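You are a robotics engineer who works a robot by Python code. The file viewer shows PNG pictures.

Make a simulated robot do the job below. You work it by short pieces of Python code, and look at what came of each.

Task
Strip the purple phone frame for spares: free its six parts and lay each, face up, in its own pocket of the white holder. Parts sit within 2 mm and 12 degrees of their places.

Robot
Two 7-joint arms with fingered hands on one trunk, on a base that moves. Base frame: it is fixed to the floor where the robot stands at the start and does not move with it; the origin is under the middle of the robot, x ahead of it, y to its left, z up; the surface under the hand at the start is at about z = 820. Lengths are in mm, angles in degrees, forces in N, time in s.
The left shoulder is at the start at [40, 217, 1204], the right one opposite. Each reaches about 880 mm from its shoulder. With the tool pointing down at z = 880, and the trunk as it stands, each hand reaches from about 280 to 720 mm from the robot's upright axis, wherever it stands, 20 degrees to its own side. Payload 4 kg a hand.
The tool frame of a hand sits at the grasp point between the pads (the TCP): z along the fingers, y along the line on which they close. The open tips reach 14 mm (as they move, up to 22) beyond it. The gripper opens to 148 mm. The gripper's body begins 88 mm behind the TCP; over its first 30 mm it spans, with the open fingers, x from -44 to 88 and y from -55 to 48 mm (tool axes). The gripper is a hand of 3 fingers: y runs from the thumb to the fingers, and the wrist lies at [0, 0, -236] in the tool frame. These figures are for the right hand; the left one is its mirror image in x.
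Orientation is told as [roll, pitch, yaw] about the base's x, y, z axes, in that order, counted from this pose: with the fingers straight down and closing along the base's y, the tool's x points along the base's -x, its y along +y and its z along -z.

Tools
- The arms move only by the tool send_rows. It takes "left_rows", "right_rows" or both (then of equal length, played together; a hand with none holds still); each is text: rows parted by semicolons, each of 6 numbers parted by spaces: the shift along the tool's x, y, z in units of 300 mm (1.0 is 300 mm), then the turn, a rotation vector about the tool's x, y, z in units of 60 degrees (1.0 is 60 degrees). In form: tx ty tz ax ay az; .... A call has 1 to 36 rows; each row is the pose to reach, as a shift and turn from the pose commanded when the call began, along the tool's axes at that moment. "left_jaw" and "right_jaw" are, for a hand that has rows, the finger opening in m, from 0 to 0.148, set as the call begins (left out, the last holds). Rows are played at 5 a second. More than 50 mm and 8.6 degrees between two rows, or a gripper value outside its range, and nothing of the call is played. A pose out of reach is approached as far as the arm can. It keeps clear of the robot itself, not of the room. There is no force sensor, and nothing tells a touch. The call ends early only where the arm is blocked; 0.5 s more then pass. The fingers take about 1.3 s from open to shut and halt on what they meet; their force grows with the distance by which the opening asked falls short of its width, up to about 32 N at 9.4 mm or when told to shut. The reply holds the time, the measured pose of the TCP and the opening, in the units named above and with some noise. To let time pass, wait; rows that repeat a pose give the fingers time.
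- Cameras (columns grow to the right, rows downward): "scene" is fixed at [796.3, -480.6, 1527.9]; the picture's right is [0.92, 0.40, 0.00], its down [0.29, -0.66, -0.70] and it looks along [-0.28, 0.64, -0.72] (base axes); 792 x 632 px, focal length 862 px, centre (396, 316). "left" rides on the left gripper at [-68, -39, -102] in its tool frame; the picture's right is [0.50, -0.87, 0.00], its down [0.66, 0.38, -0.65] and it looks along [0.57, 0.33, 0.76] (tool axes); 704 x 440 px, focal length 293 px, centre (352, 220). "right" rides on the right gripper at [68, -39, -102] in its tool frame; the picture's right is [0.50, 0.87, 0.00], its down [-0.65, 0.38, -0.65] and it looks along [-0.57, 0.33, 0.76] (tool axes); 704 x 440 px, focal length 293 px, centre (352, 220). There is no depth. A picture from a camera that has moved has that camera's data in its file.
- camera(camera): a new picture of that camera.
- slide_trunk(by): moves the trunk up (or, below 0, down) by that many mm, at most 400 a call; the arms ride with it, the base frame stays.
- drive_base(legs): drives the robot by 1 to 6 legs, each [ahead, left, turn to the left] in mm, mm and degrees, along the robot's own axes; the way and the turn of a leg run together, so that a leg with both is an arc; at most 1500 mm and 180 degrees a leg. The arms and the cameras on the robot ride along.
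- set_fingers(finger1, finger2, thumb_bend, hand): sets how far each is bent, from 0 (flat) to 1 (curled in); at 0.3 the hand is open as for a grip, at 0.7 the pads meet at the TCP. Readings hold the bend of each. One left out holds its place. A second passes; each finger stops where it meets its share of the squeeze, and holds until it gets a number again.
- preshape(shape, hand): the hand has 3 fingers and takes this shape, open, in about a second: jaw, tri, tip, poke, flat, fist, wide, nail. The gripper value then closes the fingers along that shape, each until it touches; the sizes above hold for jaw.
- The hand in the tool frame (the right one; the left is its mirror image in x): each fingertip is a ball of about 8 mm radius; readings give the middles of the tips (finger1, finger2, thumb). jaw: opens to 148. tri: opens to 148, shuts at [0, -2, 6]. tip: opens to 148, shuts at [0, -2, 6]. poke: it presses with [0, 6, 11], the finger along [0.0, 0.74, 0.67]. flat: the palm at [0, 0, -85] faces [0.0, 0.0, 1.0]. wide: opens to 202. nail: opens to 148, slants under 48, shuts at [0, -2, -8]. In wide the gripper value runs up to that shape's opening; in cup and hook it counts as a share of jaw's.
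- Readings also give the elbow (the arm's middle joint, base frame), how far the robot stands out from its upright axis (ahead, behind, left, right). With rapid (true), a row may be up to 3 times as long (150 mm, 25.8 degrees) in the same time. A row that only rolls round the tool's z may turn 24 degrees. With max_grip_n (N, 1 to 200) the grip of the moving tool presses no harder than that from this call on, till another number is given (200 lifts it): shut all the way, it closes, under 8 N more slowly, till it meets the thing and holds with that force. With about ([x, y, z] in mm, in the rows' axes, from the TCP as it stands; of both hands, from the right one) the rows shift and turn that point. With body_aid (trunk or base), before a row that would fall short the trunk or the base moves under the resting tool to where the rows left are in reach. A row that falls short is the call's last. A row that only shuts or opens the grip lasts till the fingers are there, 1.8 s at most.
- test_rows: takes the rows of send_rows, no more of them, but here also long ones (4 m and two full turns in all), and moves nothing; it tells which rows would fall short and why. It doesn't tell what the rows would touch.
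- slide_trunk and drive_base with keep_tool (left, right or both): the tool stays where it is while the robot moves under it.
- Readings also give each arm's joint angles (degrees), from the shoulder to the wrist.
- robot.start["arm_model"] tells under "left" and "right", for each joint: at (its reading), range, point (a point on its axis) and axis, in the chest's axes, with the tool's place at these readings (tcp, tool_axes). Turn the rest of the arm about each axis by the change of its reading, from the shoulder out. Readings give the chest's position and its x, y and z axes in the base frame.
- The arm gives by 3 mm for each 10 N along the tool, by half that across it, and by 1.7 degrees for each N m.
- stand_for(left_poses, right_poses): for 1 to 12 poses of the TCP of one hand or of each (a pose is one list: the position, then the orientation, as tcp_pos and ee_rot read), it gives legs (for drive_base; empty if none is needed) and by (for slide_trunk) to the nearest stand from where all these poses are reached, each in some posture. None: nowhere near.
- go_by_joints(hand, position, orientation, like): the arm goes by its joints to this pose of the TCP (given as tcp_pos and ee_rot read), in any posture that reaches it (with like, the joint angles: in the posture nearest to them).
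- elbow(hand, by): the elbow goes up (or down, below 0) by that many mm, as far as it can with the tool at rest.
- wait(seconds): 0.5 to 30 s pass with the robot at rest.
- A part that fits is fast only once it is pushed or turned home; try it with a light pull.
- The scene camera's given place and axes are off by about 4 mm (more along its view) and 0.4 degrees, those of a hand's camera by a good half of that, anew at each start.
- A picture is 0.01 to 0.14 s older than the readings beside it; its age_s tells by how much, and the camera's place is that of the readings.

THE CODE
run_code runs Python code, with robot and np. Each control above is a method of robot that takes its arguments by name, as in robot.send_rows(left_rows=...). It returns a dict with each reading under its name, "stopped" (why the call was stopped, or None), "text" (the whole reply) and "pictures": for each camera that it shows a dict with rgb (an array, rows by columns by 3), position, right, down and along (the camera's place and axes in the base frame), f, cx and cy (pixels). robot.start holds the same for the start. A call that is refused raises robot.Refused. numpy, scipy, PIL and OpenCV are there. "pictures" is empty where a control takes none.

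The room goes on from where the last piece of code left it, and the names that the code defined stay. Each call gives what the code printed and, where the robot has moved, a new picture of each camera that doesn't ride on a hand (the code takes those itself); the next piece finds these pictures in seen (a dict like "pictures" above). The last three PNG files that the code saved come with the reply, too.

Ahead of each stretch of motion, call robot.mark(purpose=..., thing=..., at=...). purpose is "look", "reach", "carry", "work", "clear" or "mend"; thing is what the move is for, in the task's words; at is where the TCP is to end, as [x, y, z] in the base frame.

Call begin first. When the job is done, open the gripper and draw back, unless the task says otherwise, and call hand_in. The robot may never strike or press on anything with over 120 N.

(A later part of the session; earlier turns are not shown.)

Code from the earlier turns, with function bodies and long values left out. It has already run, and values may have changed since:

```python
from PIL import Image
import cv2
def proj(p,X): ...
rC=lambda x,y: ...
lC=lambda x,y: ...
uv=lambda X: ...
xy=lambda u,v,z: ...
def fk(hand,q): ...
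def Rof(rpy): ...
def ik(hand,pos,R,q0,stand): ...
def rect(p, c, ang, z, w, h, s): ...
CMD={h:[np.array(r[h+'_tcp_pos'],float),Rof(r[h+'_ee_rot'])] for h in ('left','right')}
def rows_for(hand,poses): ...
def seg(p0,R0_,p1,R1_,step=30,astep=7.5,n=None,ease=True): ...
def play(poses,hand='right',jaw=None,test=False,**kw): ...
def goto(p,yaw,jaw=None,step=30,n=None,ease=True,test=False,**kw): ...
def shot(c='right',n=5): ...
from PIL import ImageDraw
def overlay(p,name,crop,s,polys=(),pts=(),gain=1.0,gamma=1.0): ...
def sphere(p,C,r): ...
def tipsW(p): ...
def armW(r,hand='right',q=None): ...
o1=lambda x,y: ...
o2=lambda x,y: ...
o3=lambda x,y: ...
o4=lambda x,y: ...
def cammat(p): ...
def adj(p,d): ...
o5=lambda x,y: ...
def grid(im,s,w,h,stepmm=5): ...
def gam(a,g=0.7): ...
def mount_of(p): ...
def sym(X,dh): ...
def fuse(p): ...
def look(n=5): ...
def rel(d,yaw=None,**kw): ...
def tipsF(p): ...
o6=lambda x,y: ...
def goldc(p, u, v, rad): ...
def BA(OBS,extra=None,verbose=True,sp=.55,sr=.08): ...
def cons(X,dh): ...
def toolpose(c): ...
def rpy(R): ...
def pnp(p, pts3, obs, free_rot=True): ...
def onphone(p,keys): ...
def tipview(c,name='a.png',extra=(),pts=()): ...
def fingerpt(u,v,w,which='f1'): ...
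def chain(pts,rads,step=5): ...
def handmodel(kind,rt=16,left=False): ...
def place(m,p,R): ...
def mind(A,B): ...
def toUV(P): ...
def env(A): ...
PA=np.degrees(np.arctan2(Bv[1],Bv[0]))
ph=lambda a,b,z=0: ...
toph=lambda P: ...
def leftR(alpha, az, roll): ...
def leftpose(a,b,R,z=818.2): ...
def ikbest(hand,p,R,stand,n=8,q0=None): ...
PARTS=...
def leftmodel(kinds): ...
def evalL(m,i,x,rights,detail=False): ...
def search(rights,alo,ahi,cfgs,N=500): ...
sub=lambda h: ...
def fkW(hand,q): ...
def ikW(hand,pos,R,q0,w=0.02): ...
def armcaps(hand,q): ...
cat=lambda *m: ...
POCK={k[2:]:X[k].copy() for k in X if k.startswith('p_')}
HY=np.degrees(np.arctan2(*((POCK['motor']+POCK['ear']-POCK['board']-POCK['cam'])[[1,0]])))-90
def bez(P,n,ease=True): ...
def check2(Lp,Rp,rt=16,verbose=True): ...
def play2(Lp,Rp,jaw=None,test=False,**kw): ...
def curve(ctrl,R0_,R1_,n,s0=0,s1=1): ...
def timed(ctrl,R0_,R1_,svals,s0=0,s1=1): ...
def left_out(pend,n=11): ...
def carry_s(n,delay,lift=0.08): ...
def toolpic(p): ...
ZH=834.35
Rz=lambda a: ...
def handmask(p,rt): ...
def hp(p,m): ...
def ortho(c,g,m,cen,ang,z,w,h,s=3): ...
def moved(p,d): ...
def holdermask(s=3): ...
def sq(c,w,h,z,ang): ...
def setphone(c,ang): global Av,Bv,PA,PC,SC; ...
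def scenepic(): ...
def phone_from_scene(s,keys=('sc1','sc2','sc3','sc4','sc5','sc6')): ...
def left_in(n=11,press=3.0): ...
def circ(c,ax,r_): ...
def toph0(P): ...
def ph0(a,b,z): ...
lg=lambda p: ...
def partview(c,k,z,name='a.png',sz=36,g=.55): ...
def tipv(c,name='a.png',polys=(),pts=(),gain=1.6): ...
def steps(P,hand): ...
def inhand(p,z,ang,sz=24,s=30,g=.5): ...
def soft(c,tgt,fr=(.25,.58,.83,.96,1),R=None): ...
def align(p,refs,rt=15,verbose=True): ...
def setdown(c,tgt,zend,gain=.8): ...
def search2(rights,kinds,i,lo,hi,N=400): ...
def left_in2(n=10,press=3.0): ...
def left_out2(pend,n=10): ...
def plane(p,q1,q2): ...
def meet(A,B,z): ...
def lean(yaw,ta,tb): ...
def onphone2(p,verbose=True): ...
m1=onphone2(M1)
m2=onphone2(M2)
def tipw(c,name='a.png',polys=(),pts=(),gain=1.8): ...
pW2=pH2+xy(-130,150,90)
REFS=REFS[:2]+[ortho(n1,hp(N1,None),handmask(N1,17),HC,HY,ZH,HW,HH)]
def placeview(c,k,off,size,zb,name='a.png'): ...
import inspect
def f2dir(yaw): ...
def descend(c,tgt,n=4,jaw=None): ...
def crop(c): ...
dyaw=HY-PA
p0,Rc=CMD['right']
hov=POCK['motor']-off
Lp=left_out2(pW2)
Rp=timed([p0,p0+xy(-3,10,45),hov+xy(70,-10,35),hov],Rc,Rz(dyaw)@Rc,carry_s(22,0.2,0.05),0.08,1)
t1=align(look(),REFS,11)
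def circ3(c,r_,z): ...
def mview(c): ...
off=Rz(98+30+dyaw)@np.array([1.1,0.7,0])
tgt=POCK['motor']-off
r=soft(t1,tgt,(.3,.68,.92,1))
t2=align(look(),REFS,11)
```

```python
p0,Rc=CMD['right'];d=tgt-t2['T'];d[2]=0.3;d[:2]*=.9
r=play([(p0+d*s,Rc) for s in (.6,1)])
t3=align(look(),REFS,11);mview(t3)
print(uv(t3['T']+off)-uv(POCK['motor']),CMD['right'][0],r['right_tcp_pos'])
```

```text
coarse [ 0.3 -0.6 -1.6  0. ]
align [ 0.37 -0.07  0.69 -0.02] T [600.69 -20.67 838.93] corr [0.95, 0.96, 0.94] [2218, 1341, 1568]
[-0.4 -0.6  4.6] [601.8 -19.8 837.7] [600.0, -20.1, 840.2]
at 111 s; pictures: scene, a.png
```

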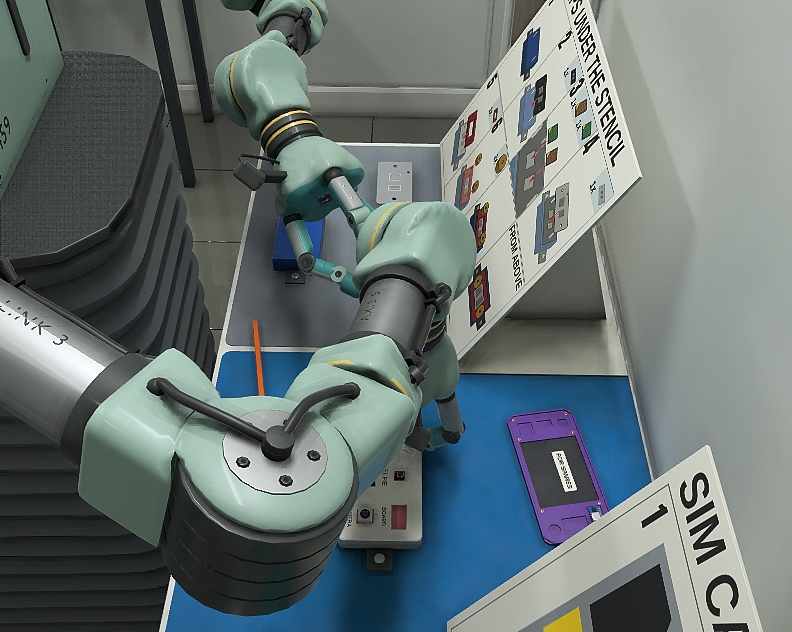

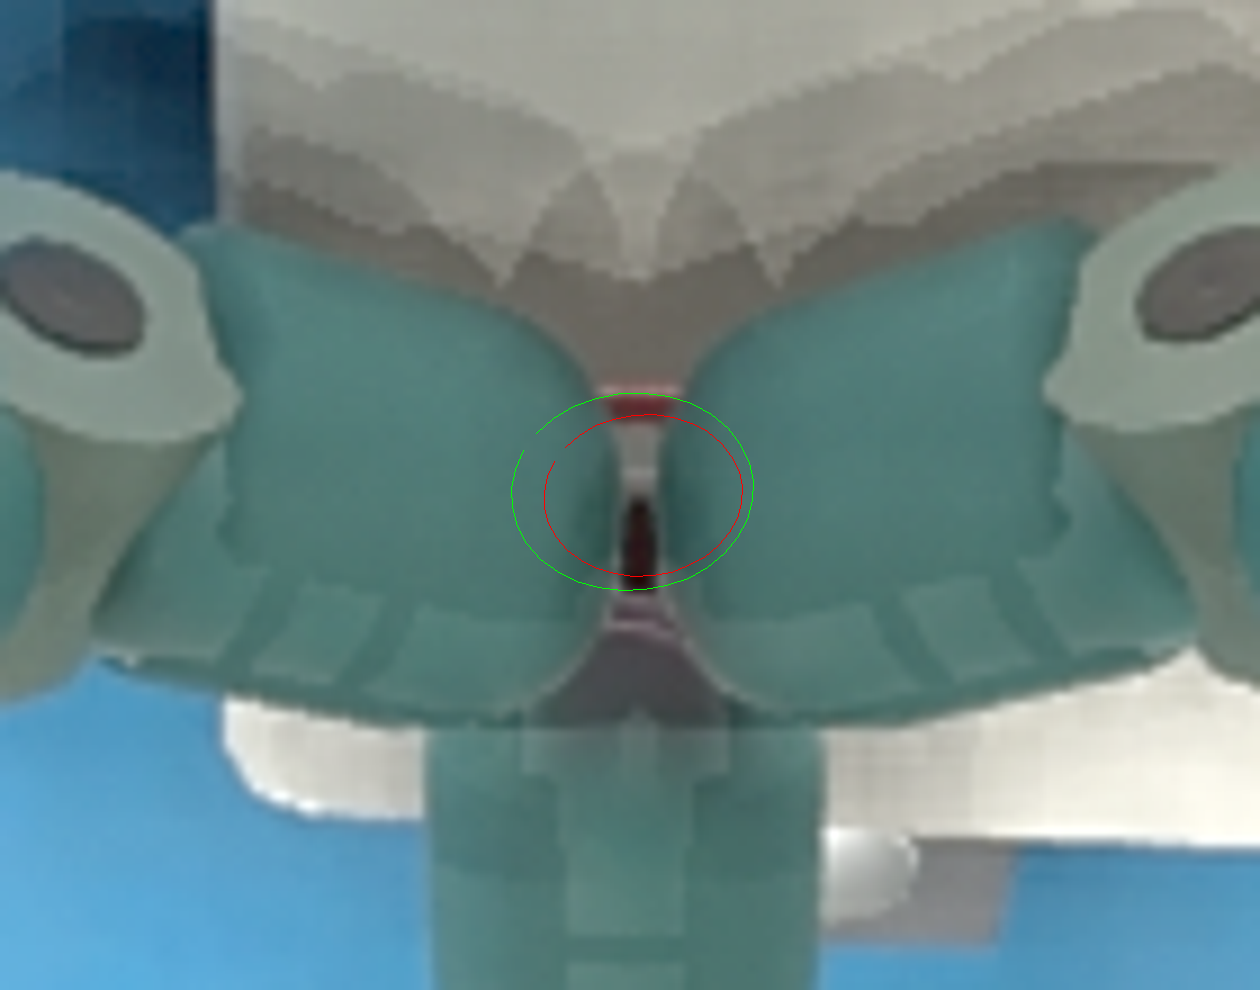

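```python
p0,Rc=CMD['right'];d=xy(0.7,0.1,0);dz=835.5-t3['T'][2]
r=play([(p0+np.r_[d[:2]*s,dz*s],Rc) for s in (.3,.6,.85,1)])
t4=align(look(),REFS,11);mview(t4)
print(uv(t4['T']+off)-uv(POCK['motor']),CMD['right'][0],r['right_tcp_pos'],r['right_opening'])
```

```text
coarse [ 1.3 -0.5 -0.8  0. ]
align [ 0.09 -0.06  0.26  0.08] T [601.12 -19.58 836.83] corr [0.95, 0.96, 0.94] [2153, 1299, 1535]
[0.4 0.3 2.5] [602.4 -19.4 834.3] [598.6, -20.0, 837.2] 4.3
at 112 s; pictures: scene, a.png
```

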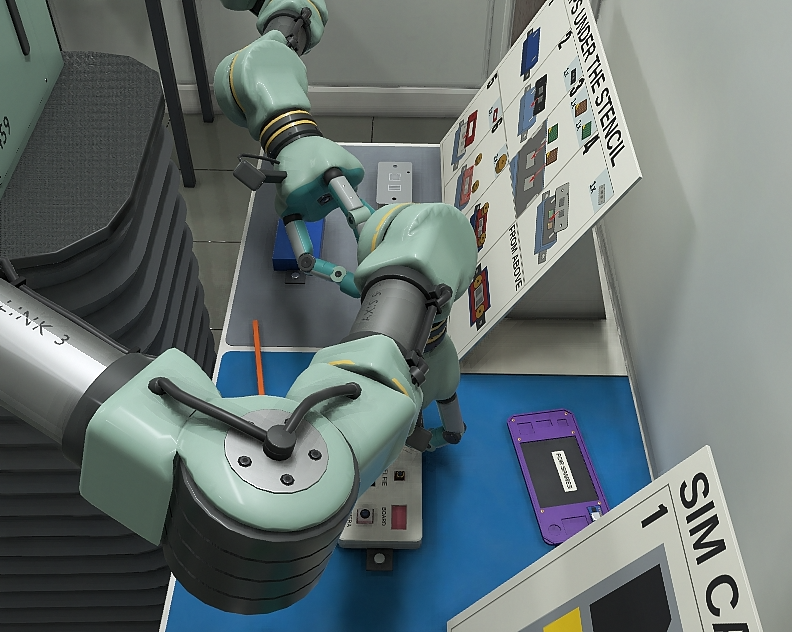

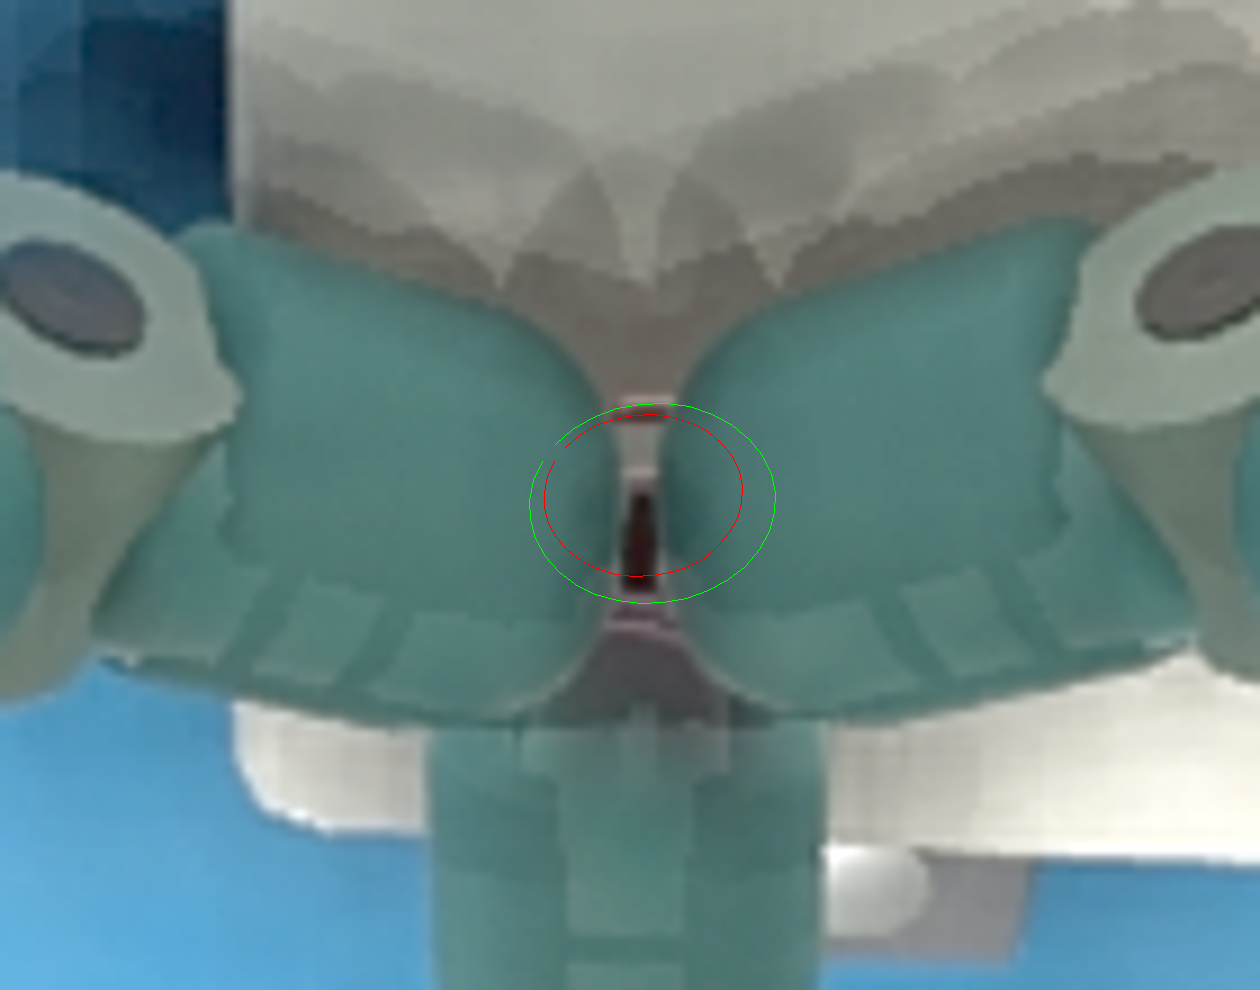

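```python
p0,Rc=CMD['right'];d=xy(-0.6,-0.7,-0.3)
r=play([(p0+d*s,Rc) for s in (.6,1)])
t5=align(look(),REFS,11);mview(t5)
print(uv(t5['T']+off)-uv(POCK['motor']),CMD['right'][0],r['right_tcp_pos'],r['right_opening'])
```

```text
coarse [ 1.8  0.  -0.8  0. ]
align [ 0.1  -0.    0.62  0.09] T [601.56 -19.8  836.42] corr [0.95, 0.96, 0.94] [2140, 1327, 1551]
[ 0.7 -0.1  2.1] [602.2 -20.3 834. ] [599.1, -20.2, 836.8] 4.0
at 112 s; pictures: scene, a.png
```

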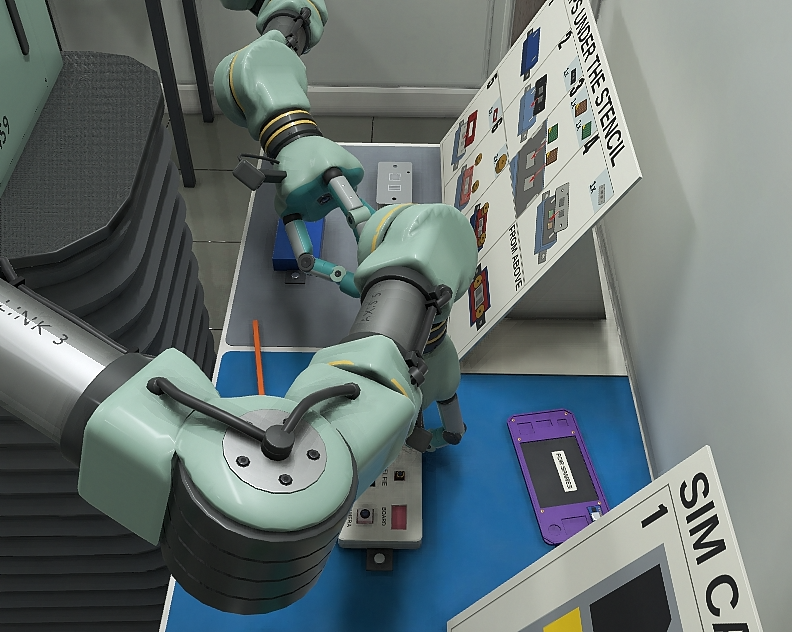

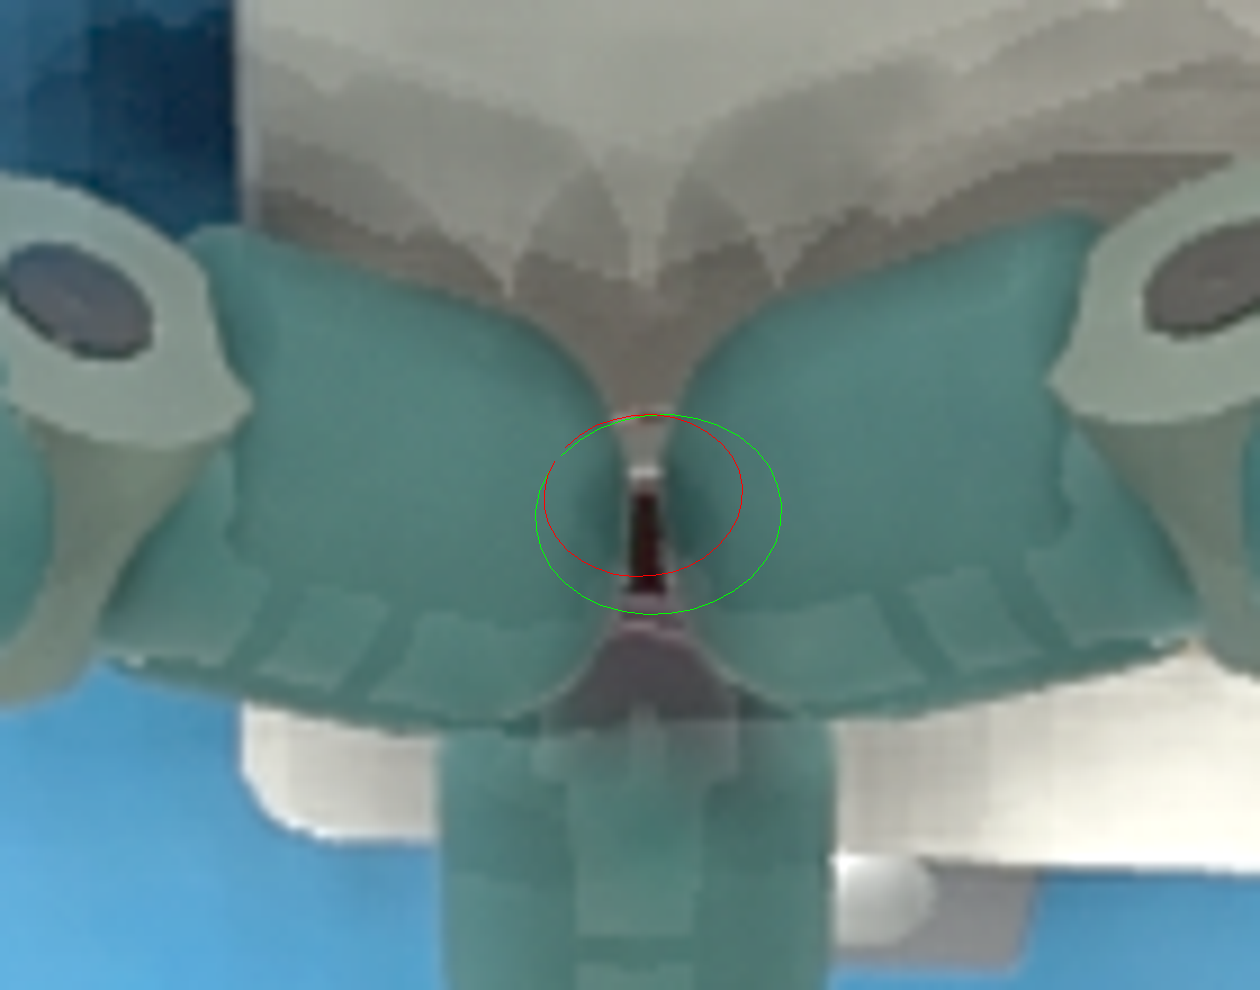

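```python
robot.mark(purpose='clear',thing='motor',at=[float(x) for x in t5['T']])
r=play([tuple(CMD['right'])],jaw=19)
t6=align(look(),REFS,16)
tipw(t6,'a.png',[(np.array(circ3(POCK['motor'],6.15,ZH)),'lime')],gain=1.5)
ims=[grid(gam(rect(t6,POCK['motor'],HY,zz,24,24,30),.55),30,24,24) for zz in (834.35,836.0)]
Image.fromarray(np.hstack(ims)).save('b.png')
```

```text
coarse [ 1.2 -0.2 -0.8  0. ]
align [-0.01  0.13 -0.17  0.07] T [602.58 -20.07 835.9 ] corr [0.97, 0.96, 0.95] [2054, 1372, 1597]
at 114 s; pictures: scene, a.png, b.png
```

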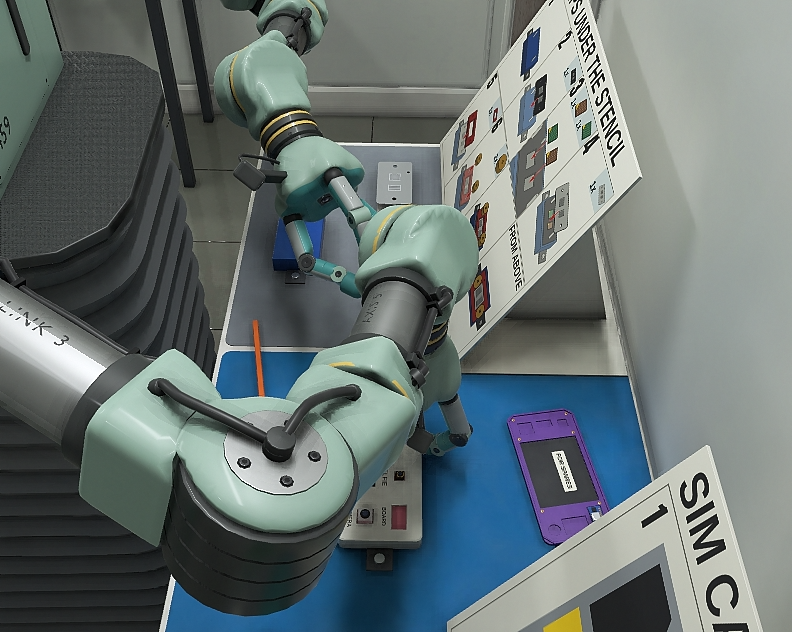

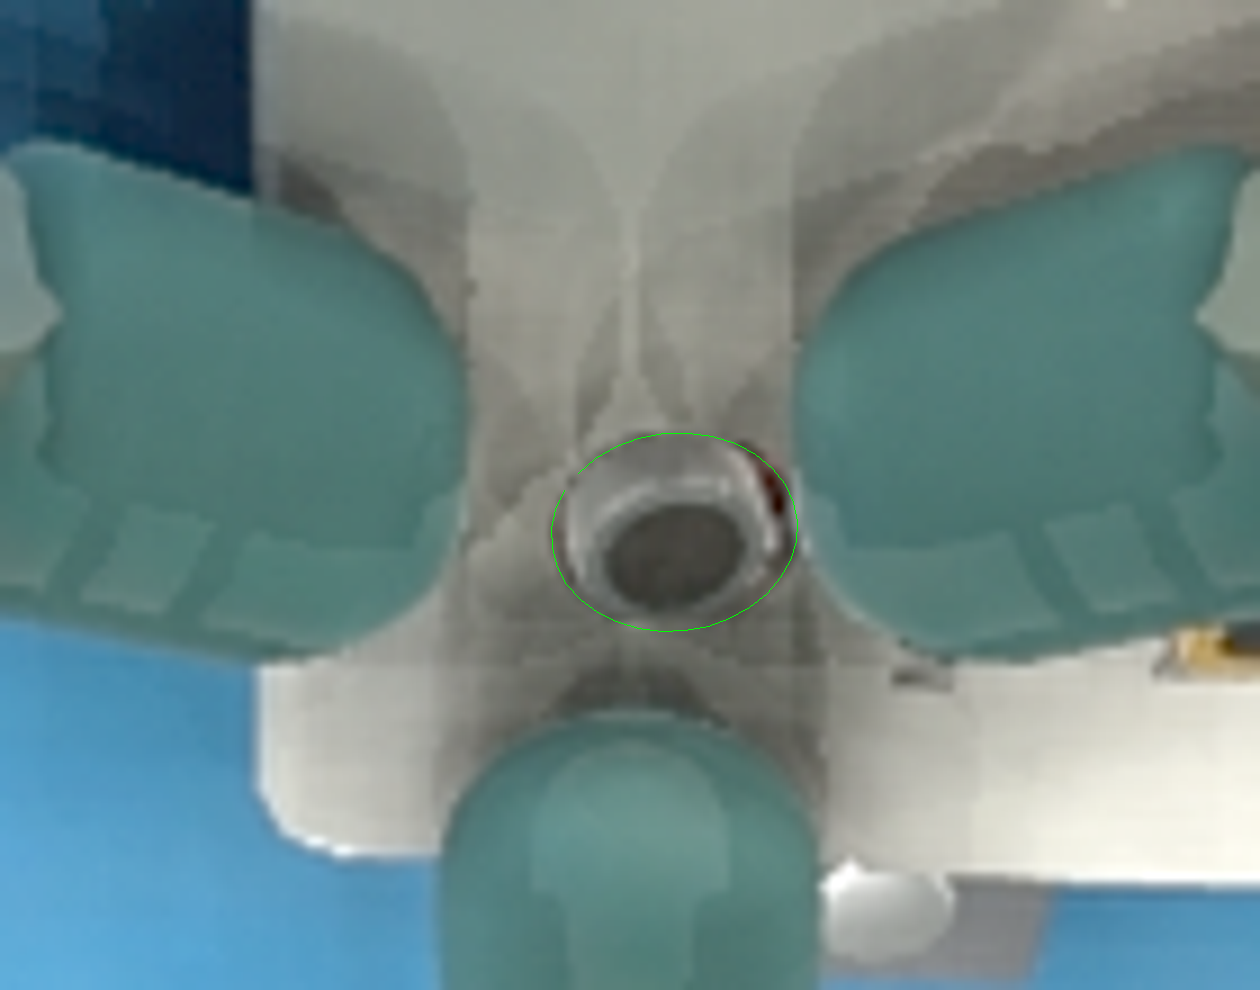

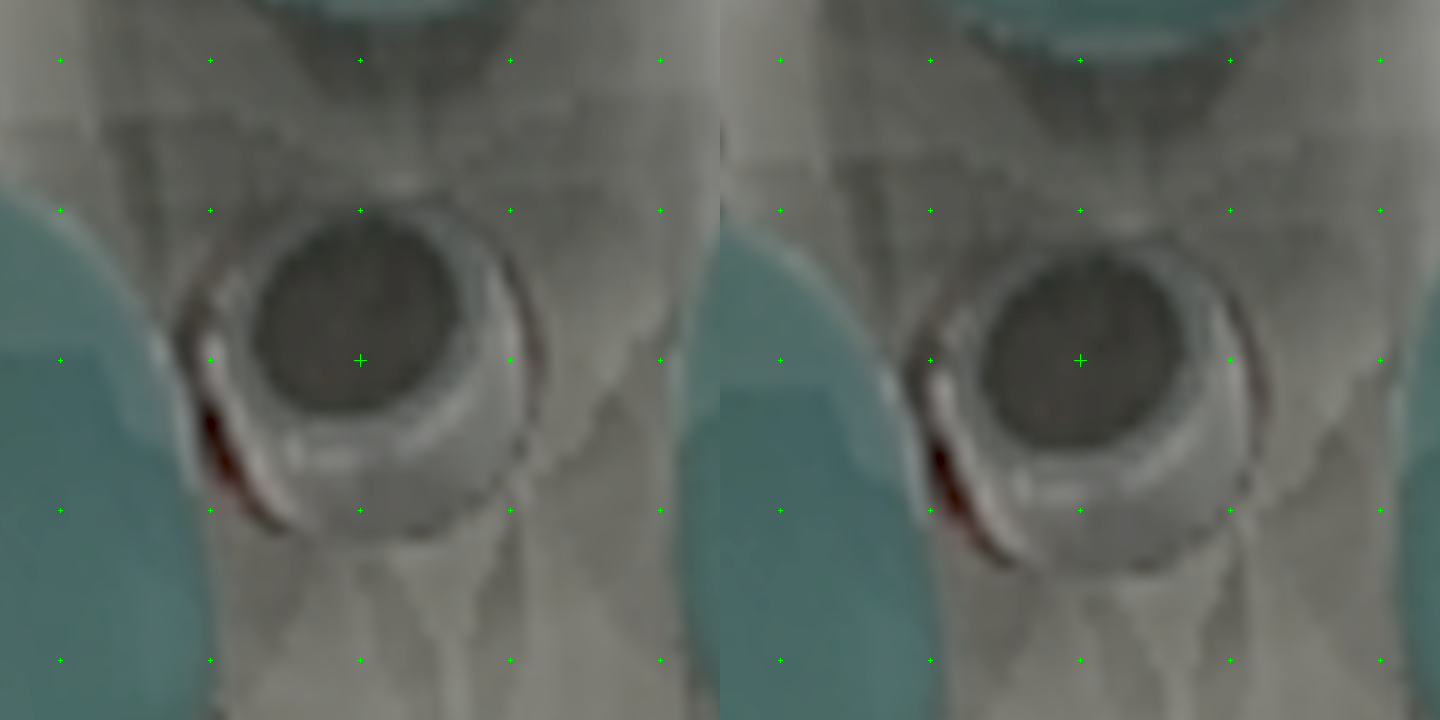

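```python
print(uv(t6['T']+off)-uv(POCK['motor']))
want=POCK['motor']-off+xy(-1.7,0.6,0)
robot.mark(purpose='mend',thing='motor: nudge it off the chamfer of its pocket',at=[float(want[0]),float(want[1]),836.2])
p0,Rc=CMD['right'];d=want-t6['T'];d[2]=0.8
r=play([(p0+d*s,Rc) for s in (.45,.85,1)])
t7=align(look(),REFS,16)
tipw(t7,'a.png',[(np.array(circ3(POCK['motor'],6.15,ZH)),'lime')],gain=1.5)
print(uv(t7['T']+off)-uv(POCK['motor']),r['right_opening'],r['right_fingertips'])
```

```text
[ 1.5 -0.7  1.5]
coarse [2.1 0.2 0.  0. ]
align [-0.31  0.05 -0.61  0.04] T [599.   -21.08 836.02] corr [0.96, 0.96, 0.95] [2070, 1322, 1560]
[-2.2 -0.3  1.7] 19.6 [[15.1, 9.2, -8.6], [-15.7, 9.1, -8.9], [-0.1, -17.8, -8.5]]
at 115 s; pictures: scene, a.png
```

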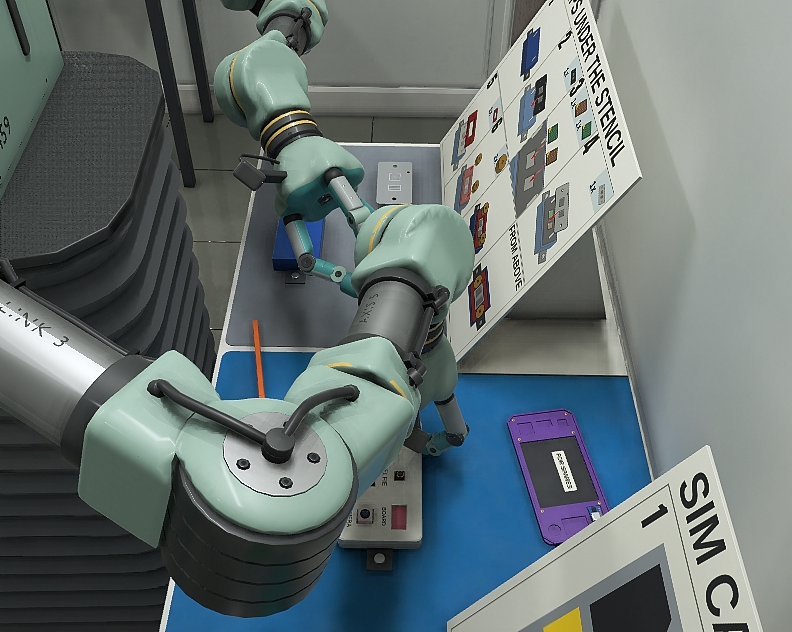

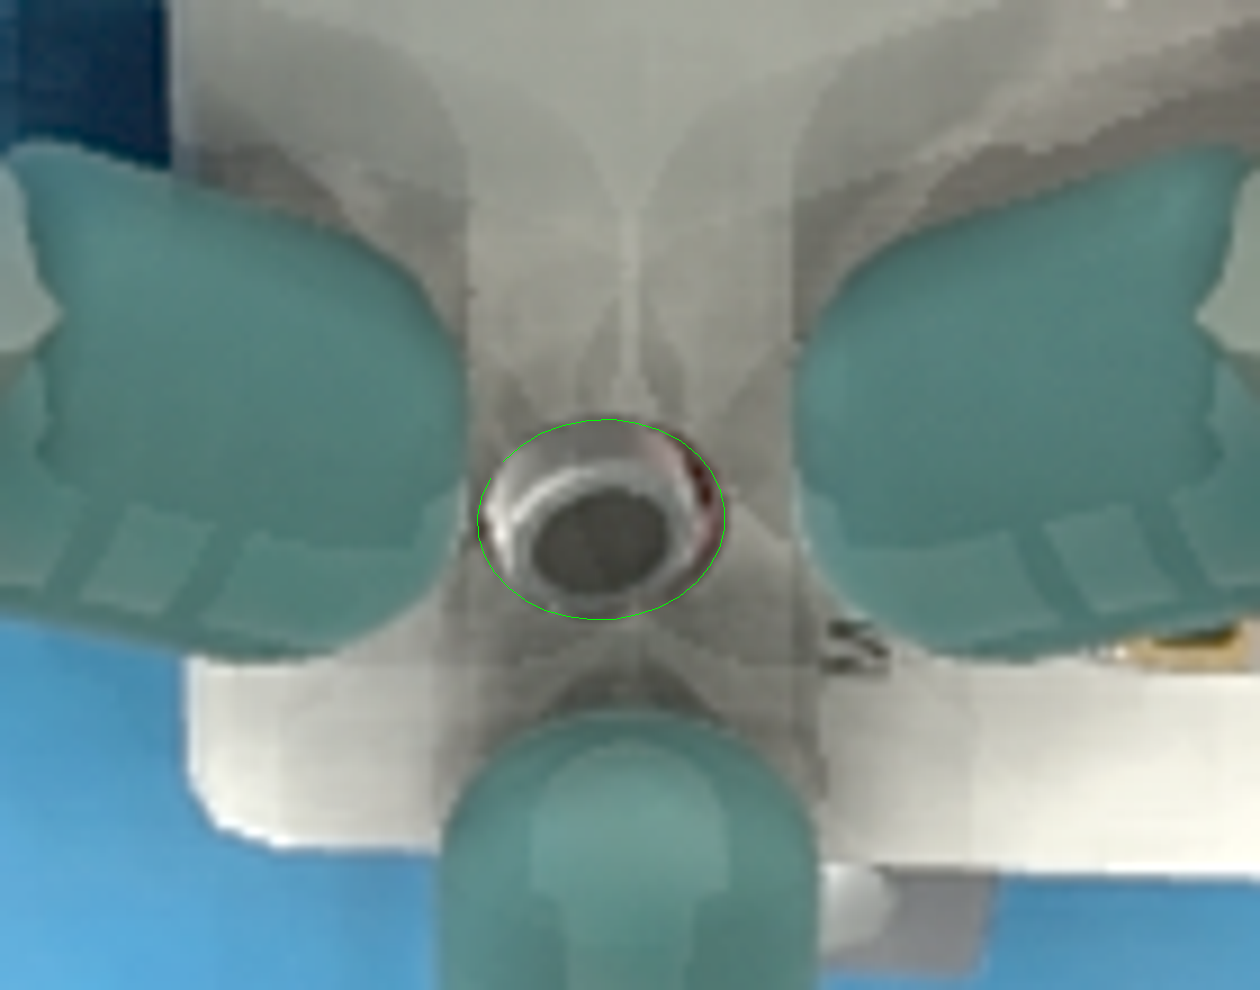

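```python
r=play([tuple(CMD['right'])],jaw=6,max_grip_n=2)
t8=align(look(),REFS,11)
tipw(t8,'a.png',[(np.array(circ3(POCK['motor'],6.15,ZH)),'lime')],gain=1.5)
print(uv(t8['T']+off)-uv(POCK['motor']),r['right_opening'],r['right_fingertips'])
```

```text
coarse [ 1.7  0.3 -0.8  0. ]
align [ 0.   -0.07  0.25  0.07] T [598.87 -20.61 836.4 ] corr [0.95, 0.96, 0.94] [2137, 1291, 1519]
[-2.1  0.2  2. ] 5.8 [[9.7, 4.3, -8.1], [-10.2, 5.7, -7.8], [0.2, -11.6, -7.2]]
at 116 s; pictures: scene, a.png
```

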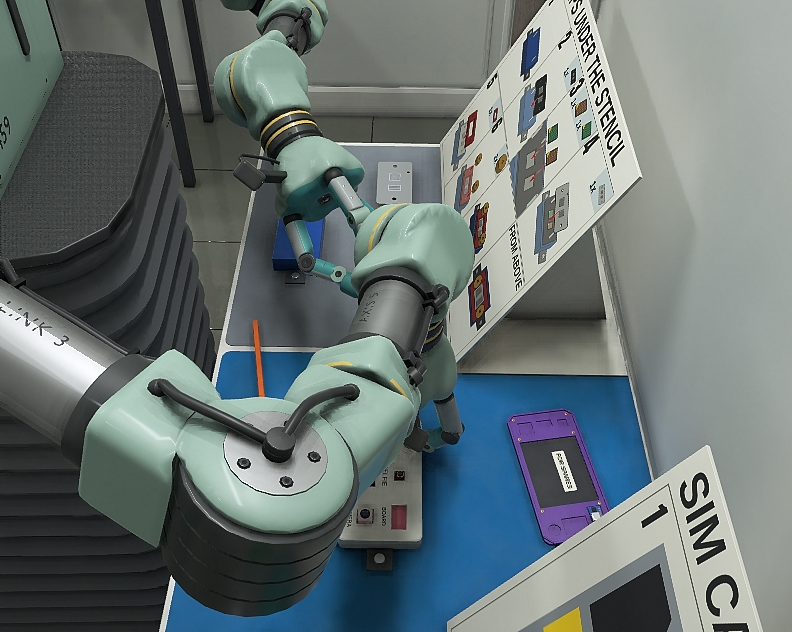

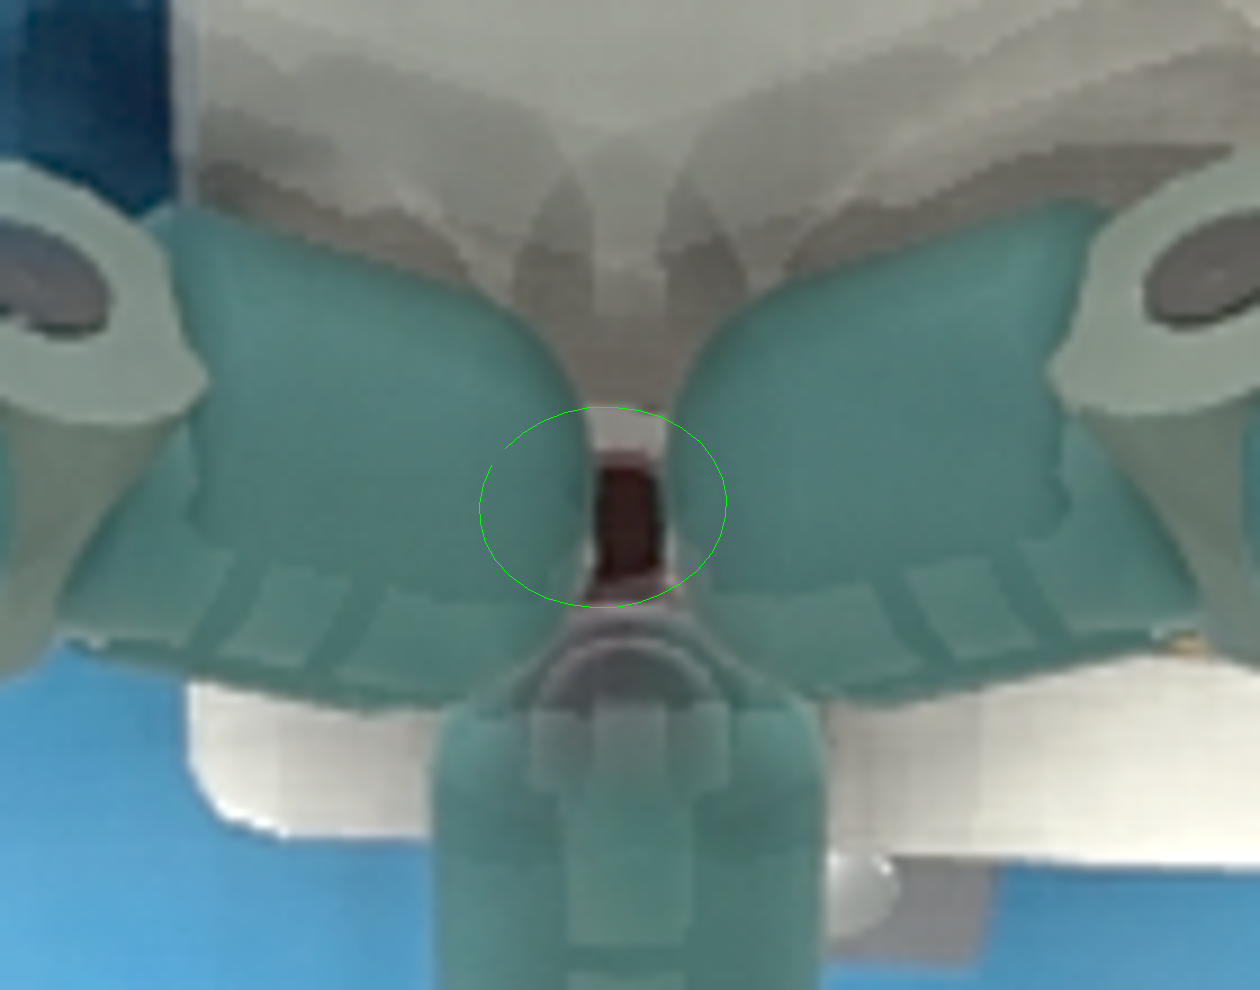

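```python
robot.mark(purpose='clear',thing='motor',at=[float(x) for x in t8['T']])
r=play([tuple(CMD['right'])],jaw=20,max_grip_n=7)
t9=align(look(),REFS,17)
tipw(t9,'a.png',[(np.array(circ3(POCK['motor'],6.15,ZH)),'lime')],gain=1.5)
ims=[grid(gam(rect(t9,POCK['motor'],HY,zz,24,24,30),.55),30,24,24) for zz in (834.35,835.6)]
Image.fromarray(np.hstack(ims)).save('b.png')
```

```text
coarse [ 1.7  0.3 -0.8  0. ]
align [ 0.   -0.05  0.15  0.06] T [598.87 -20.63 836.4 ] corr [0.96, 0.96, 0.95] [2073, 1292, 1546]
at 117 s; pictures: scene, a.png, b.png
```

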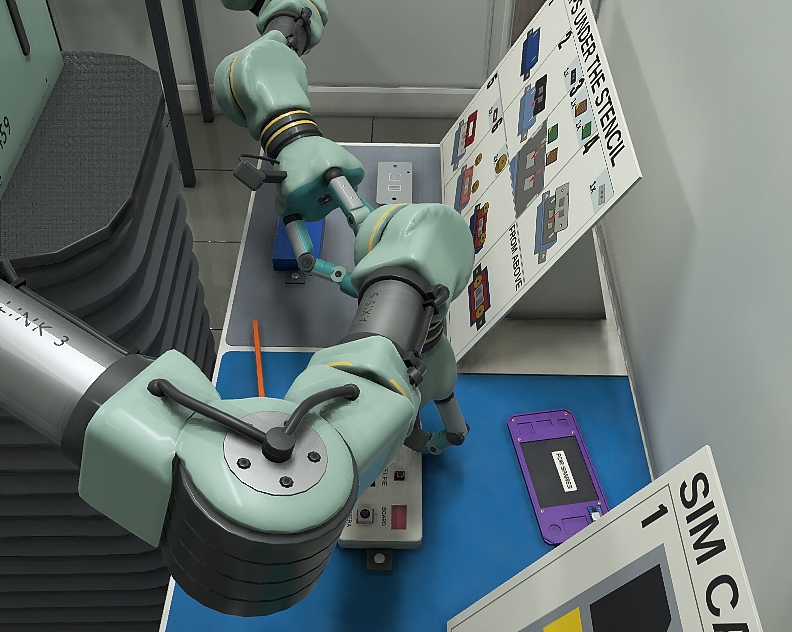

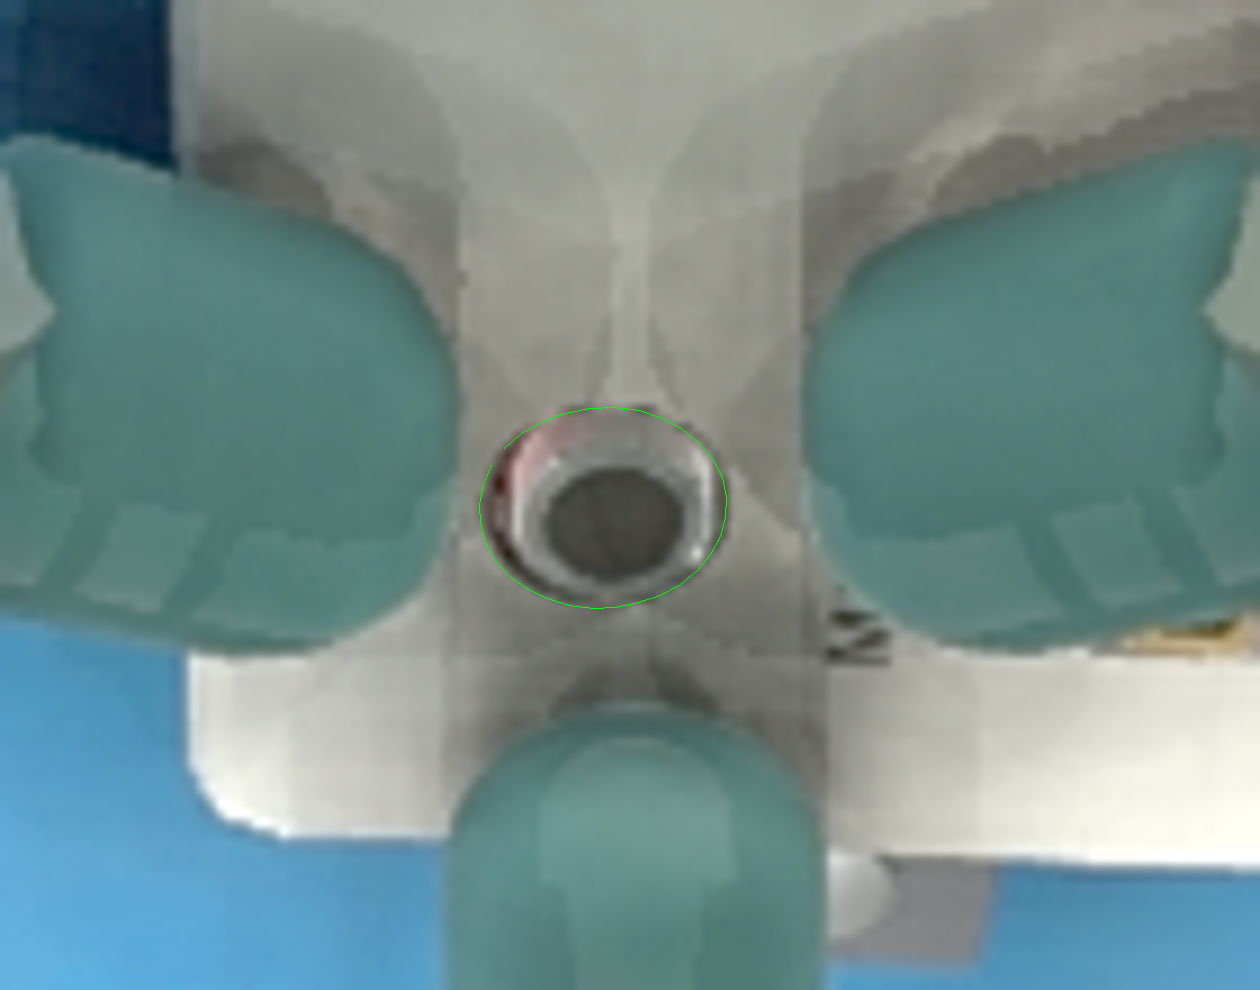

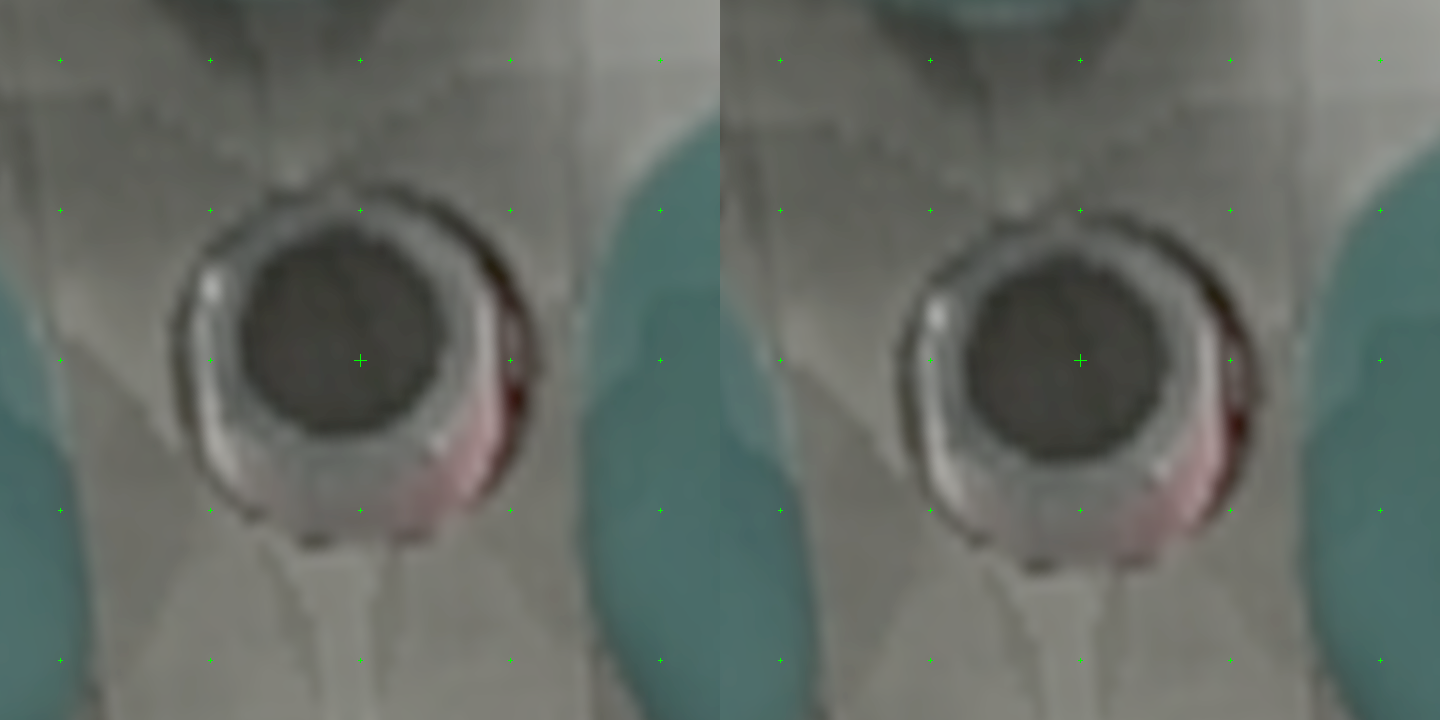

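```python
sp=scenepic()
print('before',ph(0,0,821.3),PA)
c_,a_=phone_from_scene(sp);setphone(c_,a_)
print('after',ph(0,0,821.3),PA,'board uv',uv(ph(*PARTS['board'],821.3)))
p0,Rc=CMD['right'];W=p0+Rc@[0,0,-236]
print('wrist',uv(W),proj(sp,W))
im=Image.fromarray(sp['rgb'].astype(np.uint8)).resize((792*2,632*2),Image.BICUBIC);d_=ImageDraw.Draw(im)
for rad_ in (40,52):
    x_,y_=proj(sp,W);dep=(W-sp['position'])@sp['along'];rp=rad_*862/dep
    d_.ellipse([2*(x_-rp),2*(y_-rp),2*(x_+rp),2*(y_+rp)],outline='red')
for uu in (785,795):
    P_=[tuple(2*np.array(proj(sp,xy(uu,vv,817)))) for vv in (-450,250)];d_.line(P_,fill='yellow')
im.crop((600,250,1450,1100)).save('a.png')
A=place(sub(handmodel('nail',17)),ph(*PARTS['board'],822),Rof([0,0,63]));Q=toUV(A[0]);cl=785-Q[:,0]-A[1]
for i in np.argsort(cl)[:8]: print(Q[i].round(),A[1][i].round(),cl[i].round())
ims=[grid(gam(rect(cc,ph(*PARTS['board']),PA,zz,30,36,20),.55),20,30,36) for cc,zz in ((m1,821.8),(m1,824.4),(m2,824.4))]
Image.fromarray(np.hstack(ims)).save('b.png')
```

```text
before [750.3  17.4 821.3] 33.08790587619044
after [750.3  17.4 821.3] 33.087906314645274 board uv [ 728.  -327.7  821.3]
wrist [ 552.6 -245.5 1070.5] [413.3 254.9]
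[ 728. -328. 1053.] 50.0 7.0
[ 764. -370.  866.] 12.0 9.0
[ 728. -328. 1043.] 46.0 11.0
[ 761. -367.  876.] 12.0 12.0
[ 762. -368.  861.] 12.0 12.0
[ 759. -364.  886.] 12.0 14.0
[ 728. -328. 1032.] 42.0 15.0
[ 757. -362.  895.] 13.0 16.0
at 117 s; pictures: a.png, b.png
```

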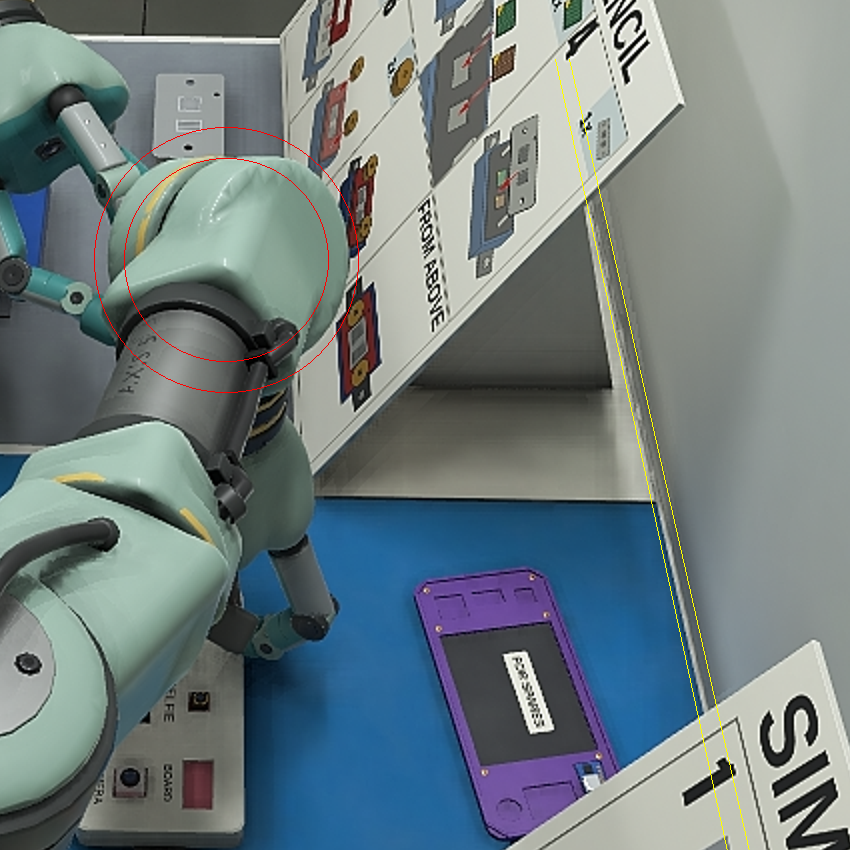

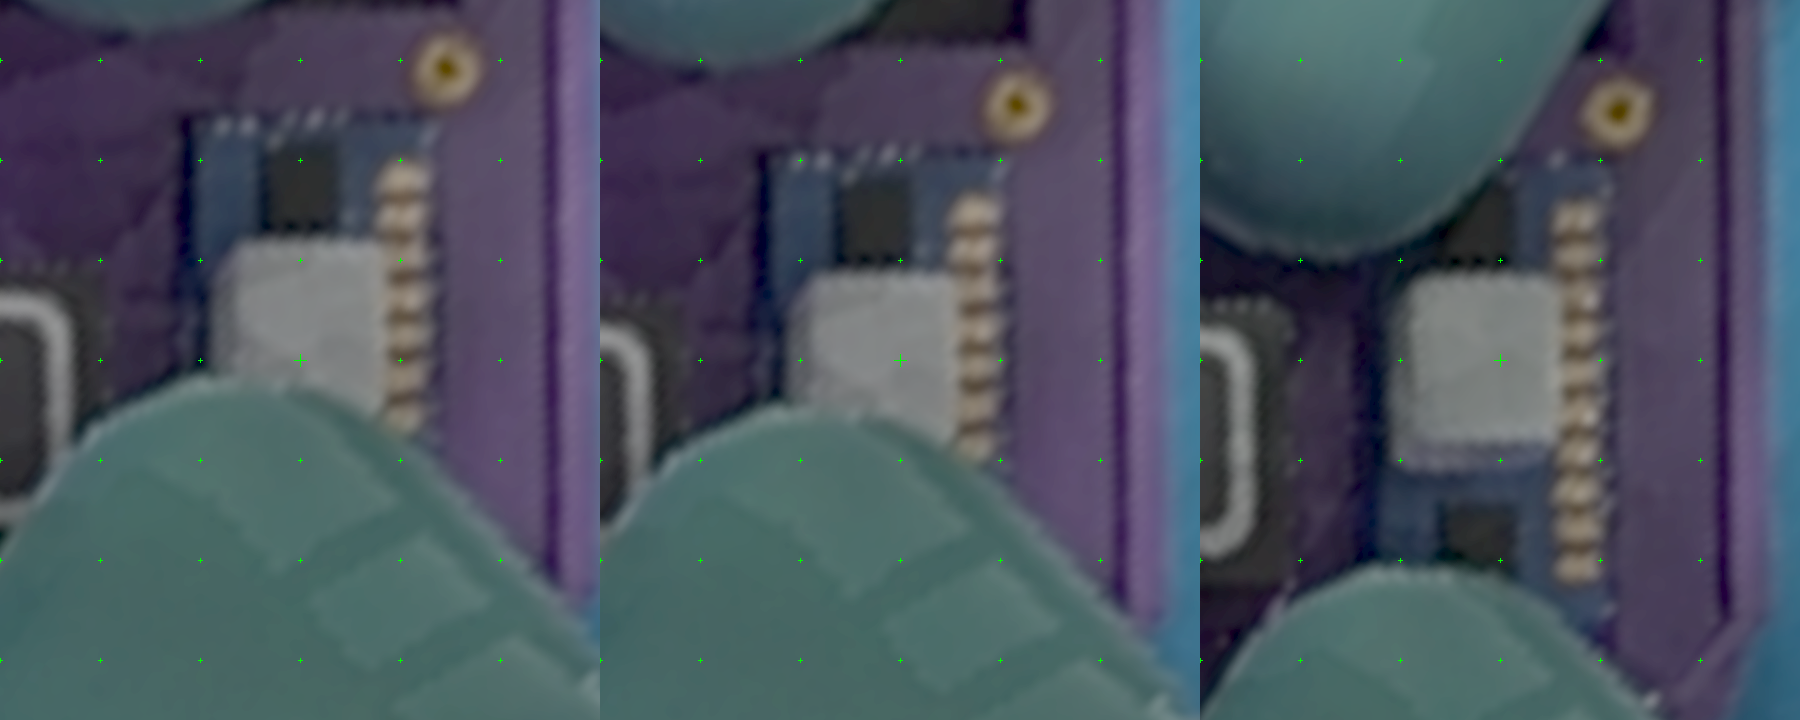

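```python
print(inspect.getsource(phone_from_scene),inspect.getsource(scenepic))
YB=PA+30
Rb=lean(YB,0,-0.5)
BG=(-56.2,20.7)
p0,Rc=CMD['right'];hov=ph(*BG,833)-1.2*f2dir(YB)+xy(-1.5,0,0)
Rp=curve([p0,p0+[0,0,45],p0+[0,0,45],hov+xy(-25,25,55),hov],Rc,Rb,18,0.15,0.95)
Lp=[tuple(CMD['left'])]*7+left_in2()
print(steps(Rp,'right'),steps(Lp,'left'));o=check2(Lp,Rp,17)
print([env(place(sub(handmodel('nail',17)),*x)) for x in Rp[-6:]])
print(play2(Lp,Rp,test=True))
```

```text
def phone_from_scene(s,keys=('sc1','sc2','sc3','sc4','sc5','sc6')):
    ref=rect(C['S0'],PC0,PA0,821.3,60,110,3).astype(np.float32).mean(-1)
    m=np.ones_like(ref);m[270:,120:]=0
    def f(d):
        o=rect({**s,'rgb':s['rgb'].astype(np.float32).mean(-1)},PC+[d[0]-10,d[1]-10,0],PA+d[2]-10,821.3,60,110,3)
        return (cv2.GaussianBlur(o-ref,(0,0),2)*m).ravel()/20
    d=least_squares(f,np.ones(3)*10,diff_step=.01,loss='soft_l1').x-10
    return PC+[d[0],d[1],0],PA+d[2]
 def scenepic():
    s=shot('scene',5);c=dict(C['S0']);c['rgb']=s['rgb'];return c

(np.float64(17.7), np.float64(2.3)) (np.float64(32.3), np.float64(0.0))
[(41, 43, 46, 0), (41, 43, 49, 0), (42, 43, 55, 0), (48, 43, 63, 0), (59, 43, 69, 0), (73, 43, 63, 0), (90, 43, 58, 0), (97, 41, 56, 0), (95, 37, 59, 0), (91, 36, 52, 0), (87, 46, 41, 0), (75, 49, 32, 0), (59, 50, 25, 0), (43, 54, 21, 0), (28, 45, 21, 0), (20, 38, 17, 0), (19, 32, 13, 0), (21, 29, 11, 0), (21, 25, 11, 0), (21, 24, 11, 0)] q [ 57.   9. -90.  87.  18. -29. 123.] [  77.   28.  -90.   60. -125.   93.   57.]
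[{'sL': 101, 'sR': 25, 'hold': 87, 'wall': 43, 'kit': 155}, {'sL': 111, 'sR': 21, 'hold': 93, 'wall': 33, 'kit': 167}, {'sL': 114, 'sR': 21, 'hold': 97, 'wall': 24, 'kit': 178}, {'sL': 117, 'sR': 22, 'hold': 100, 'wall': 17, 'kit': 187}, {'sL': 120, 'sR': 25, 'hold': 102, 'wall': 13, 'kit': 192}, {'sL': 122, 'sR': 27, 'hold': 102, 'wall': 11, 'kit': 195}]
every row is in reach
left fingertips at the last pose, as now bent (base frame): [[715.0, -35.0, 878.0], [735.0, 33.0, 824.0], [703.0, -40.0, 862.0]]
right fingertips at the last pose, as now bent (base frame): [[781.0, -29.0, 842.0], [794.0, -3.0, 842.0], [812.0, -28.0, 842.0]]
at 117 s; pictures: scene
```

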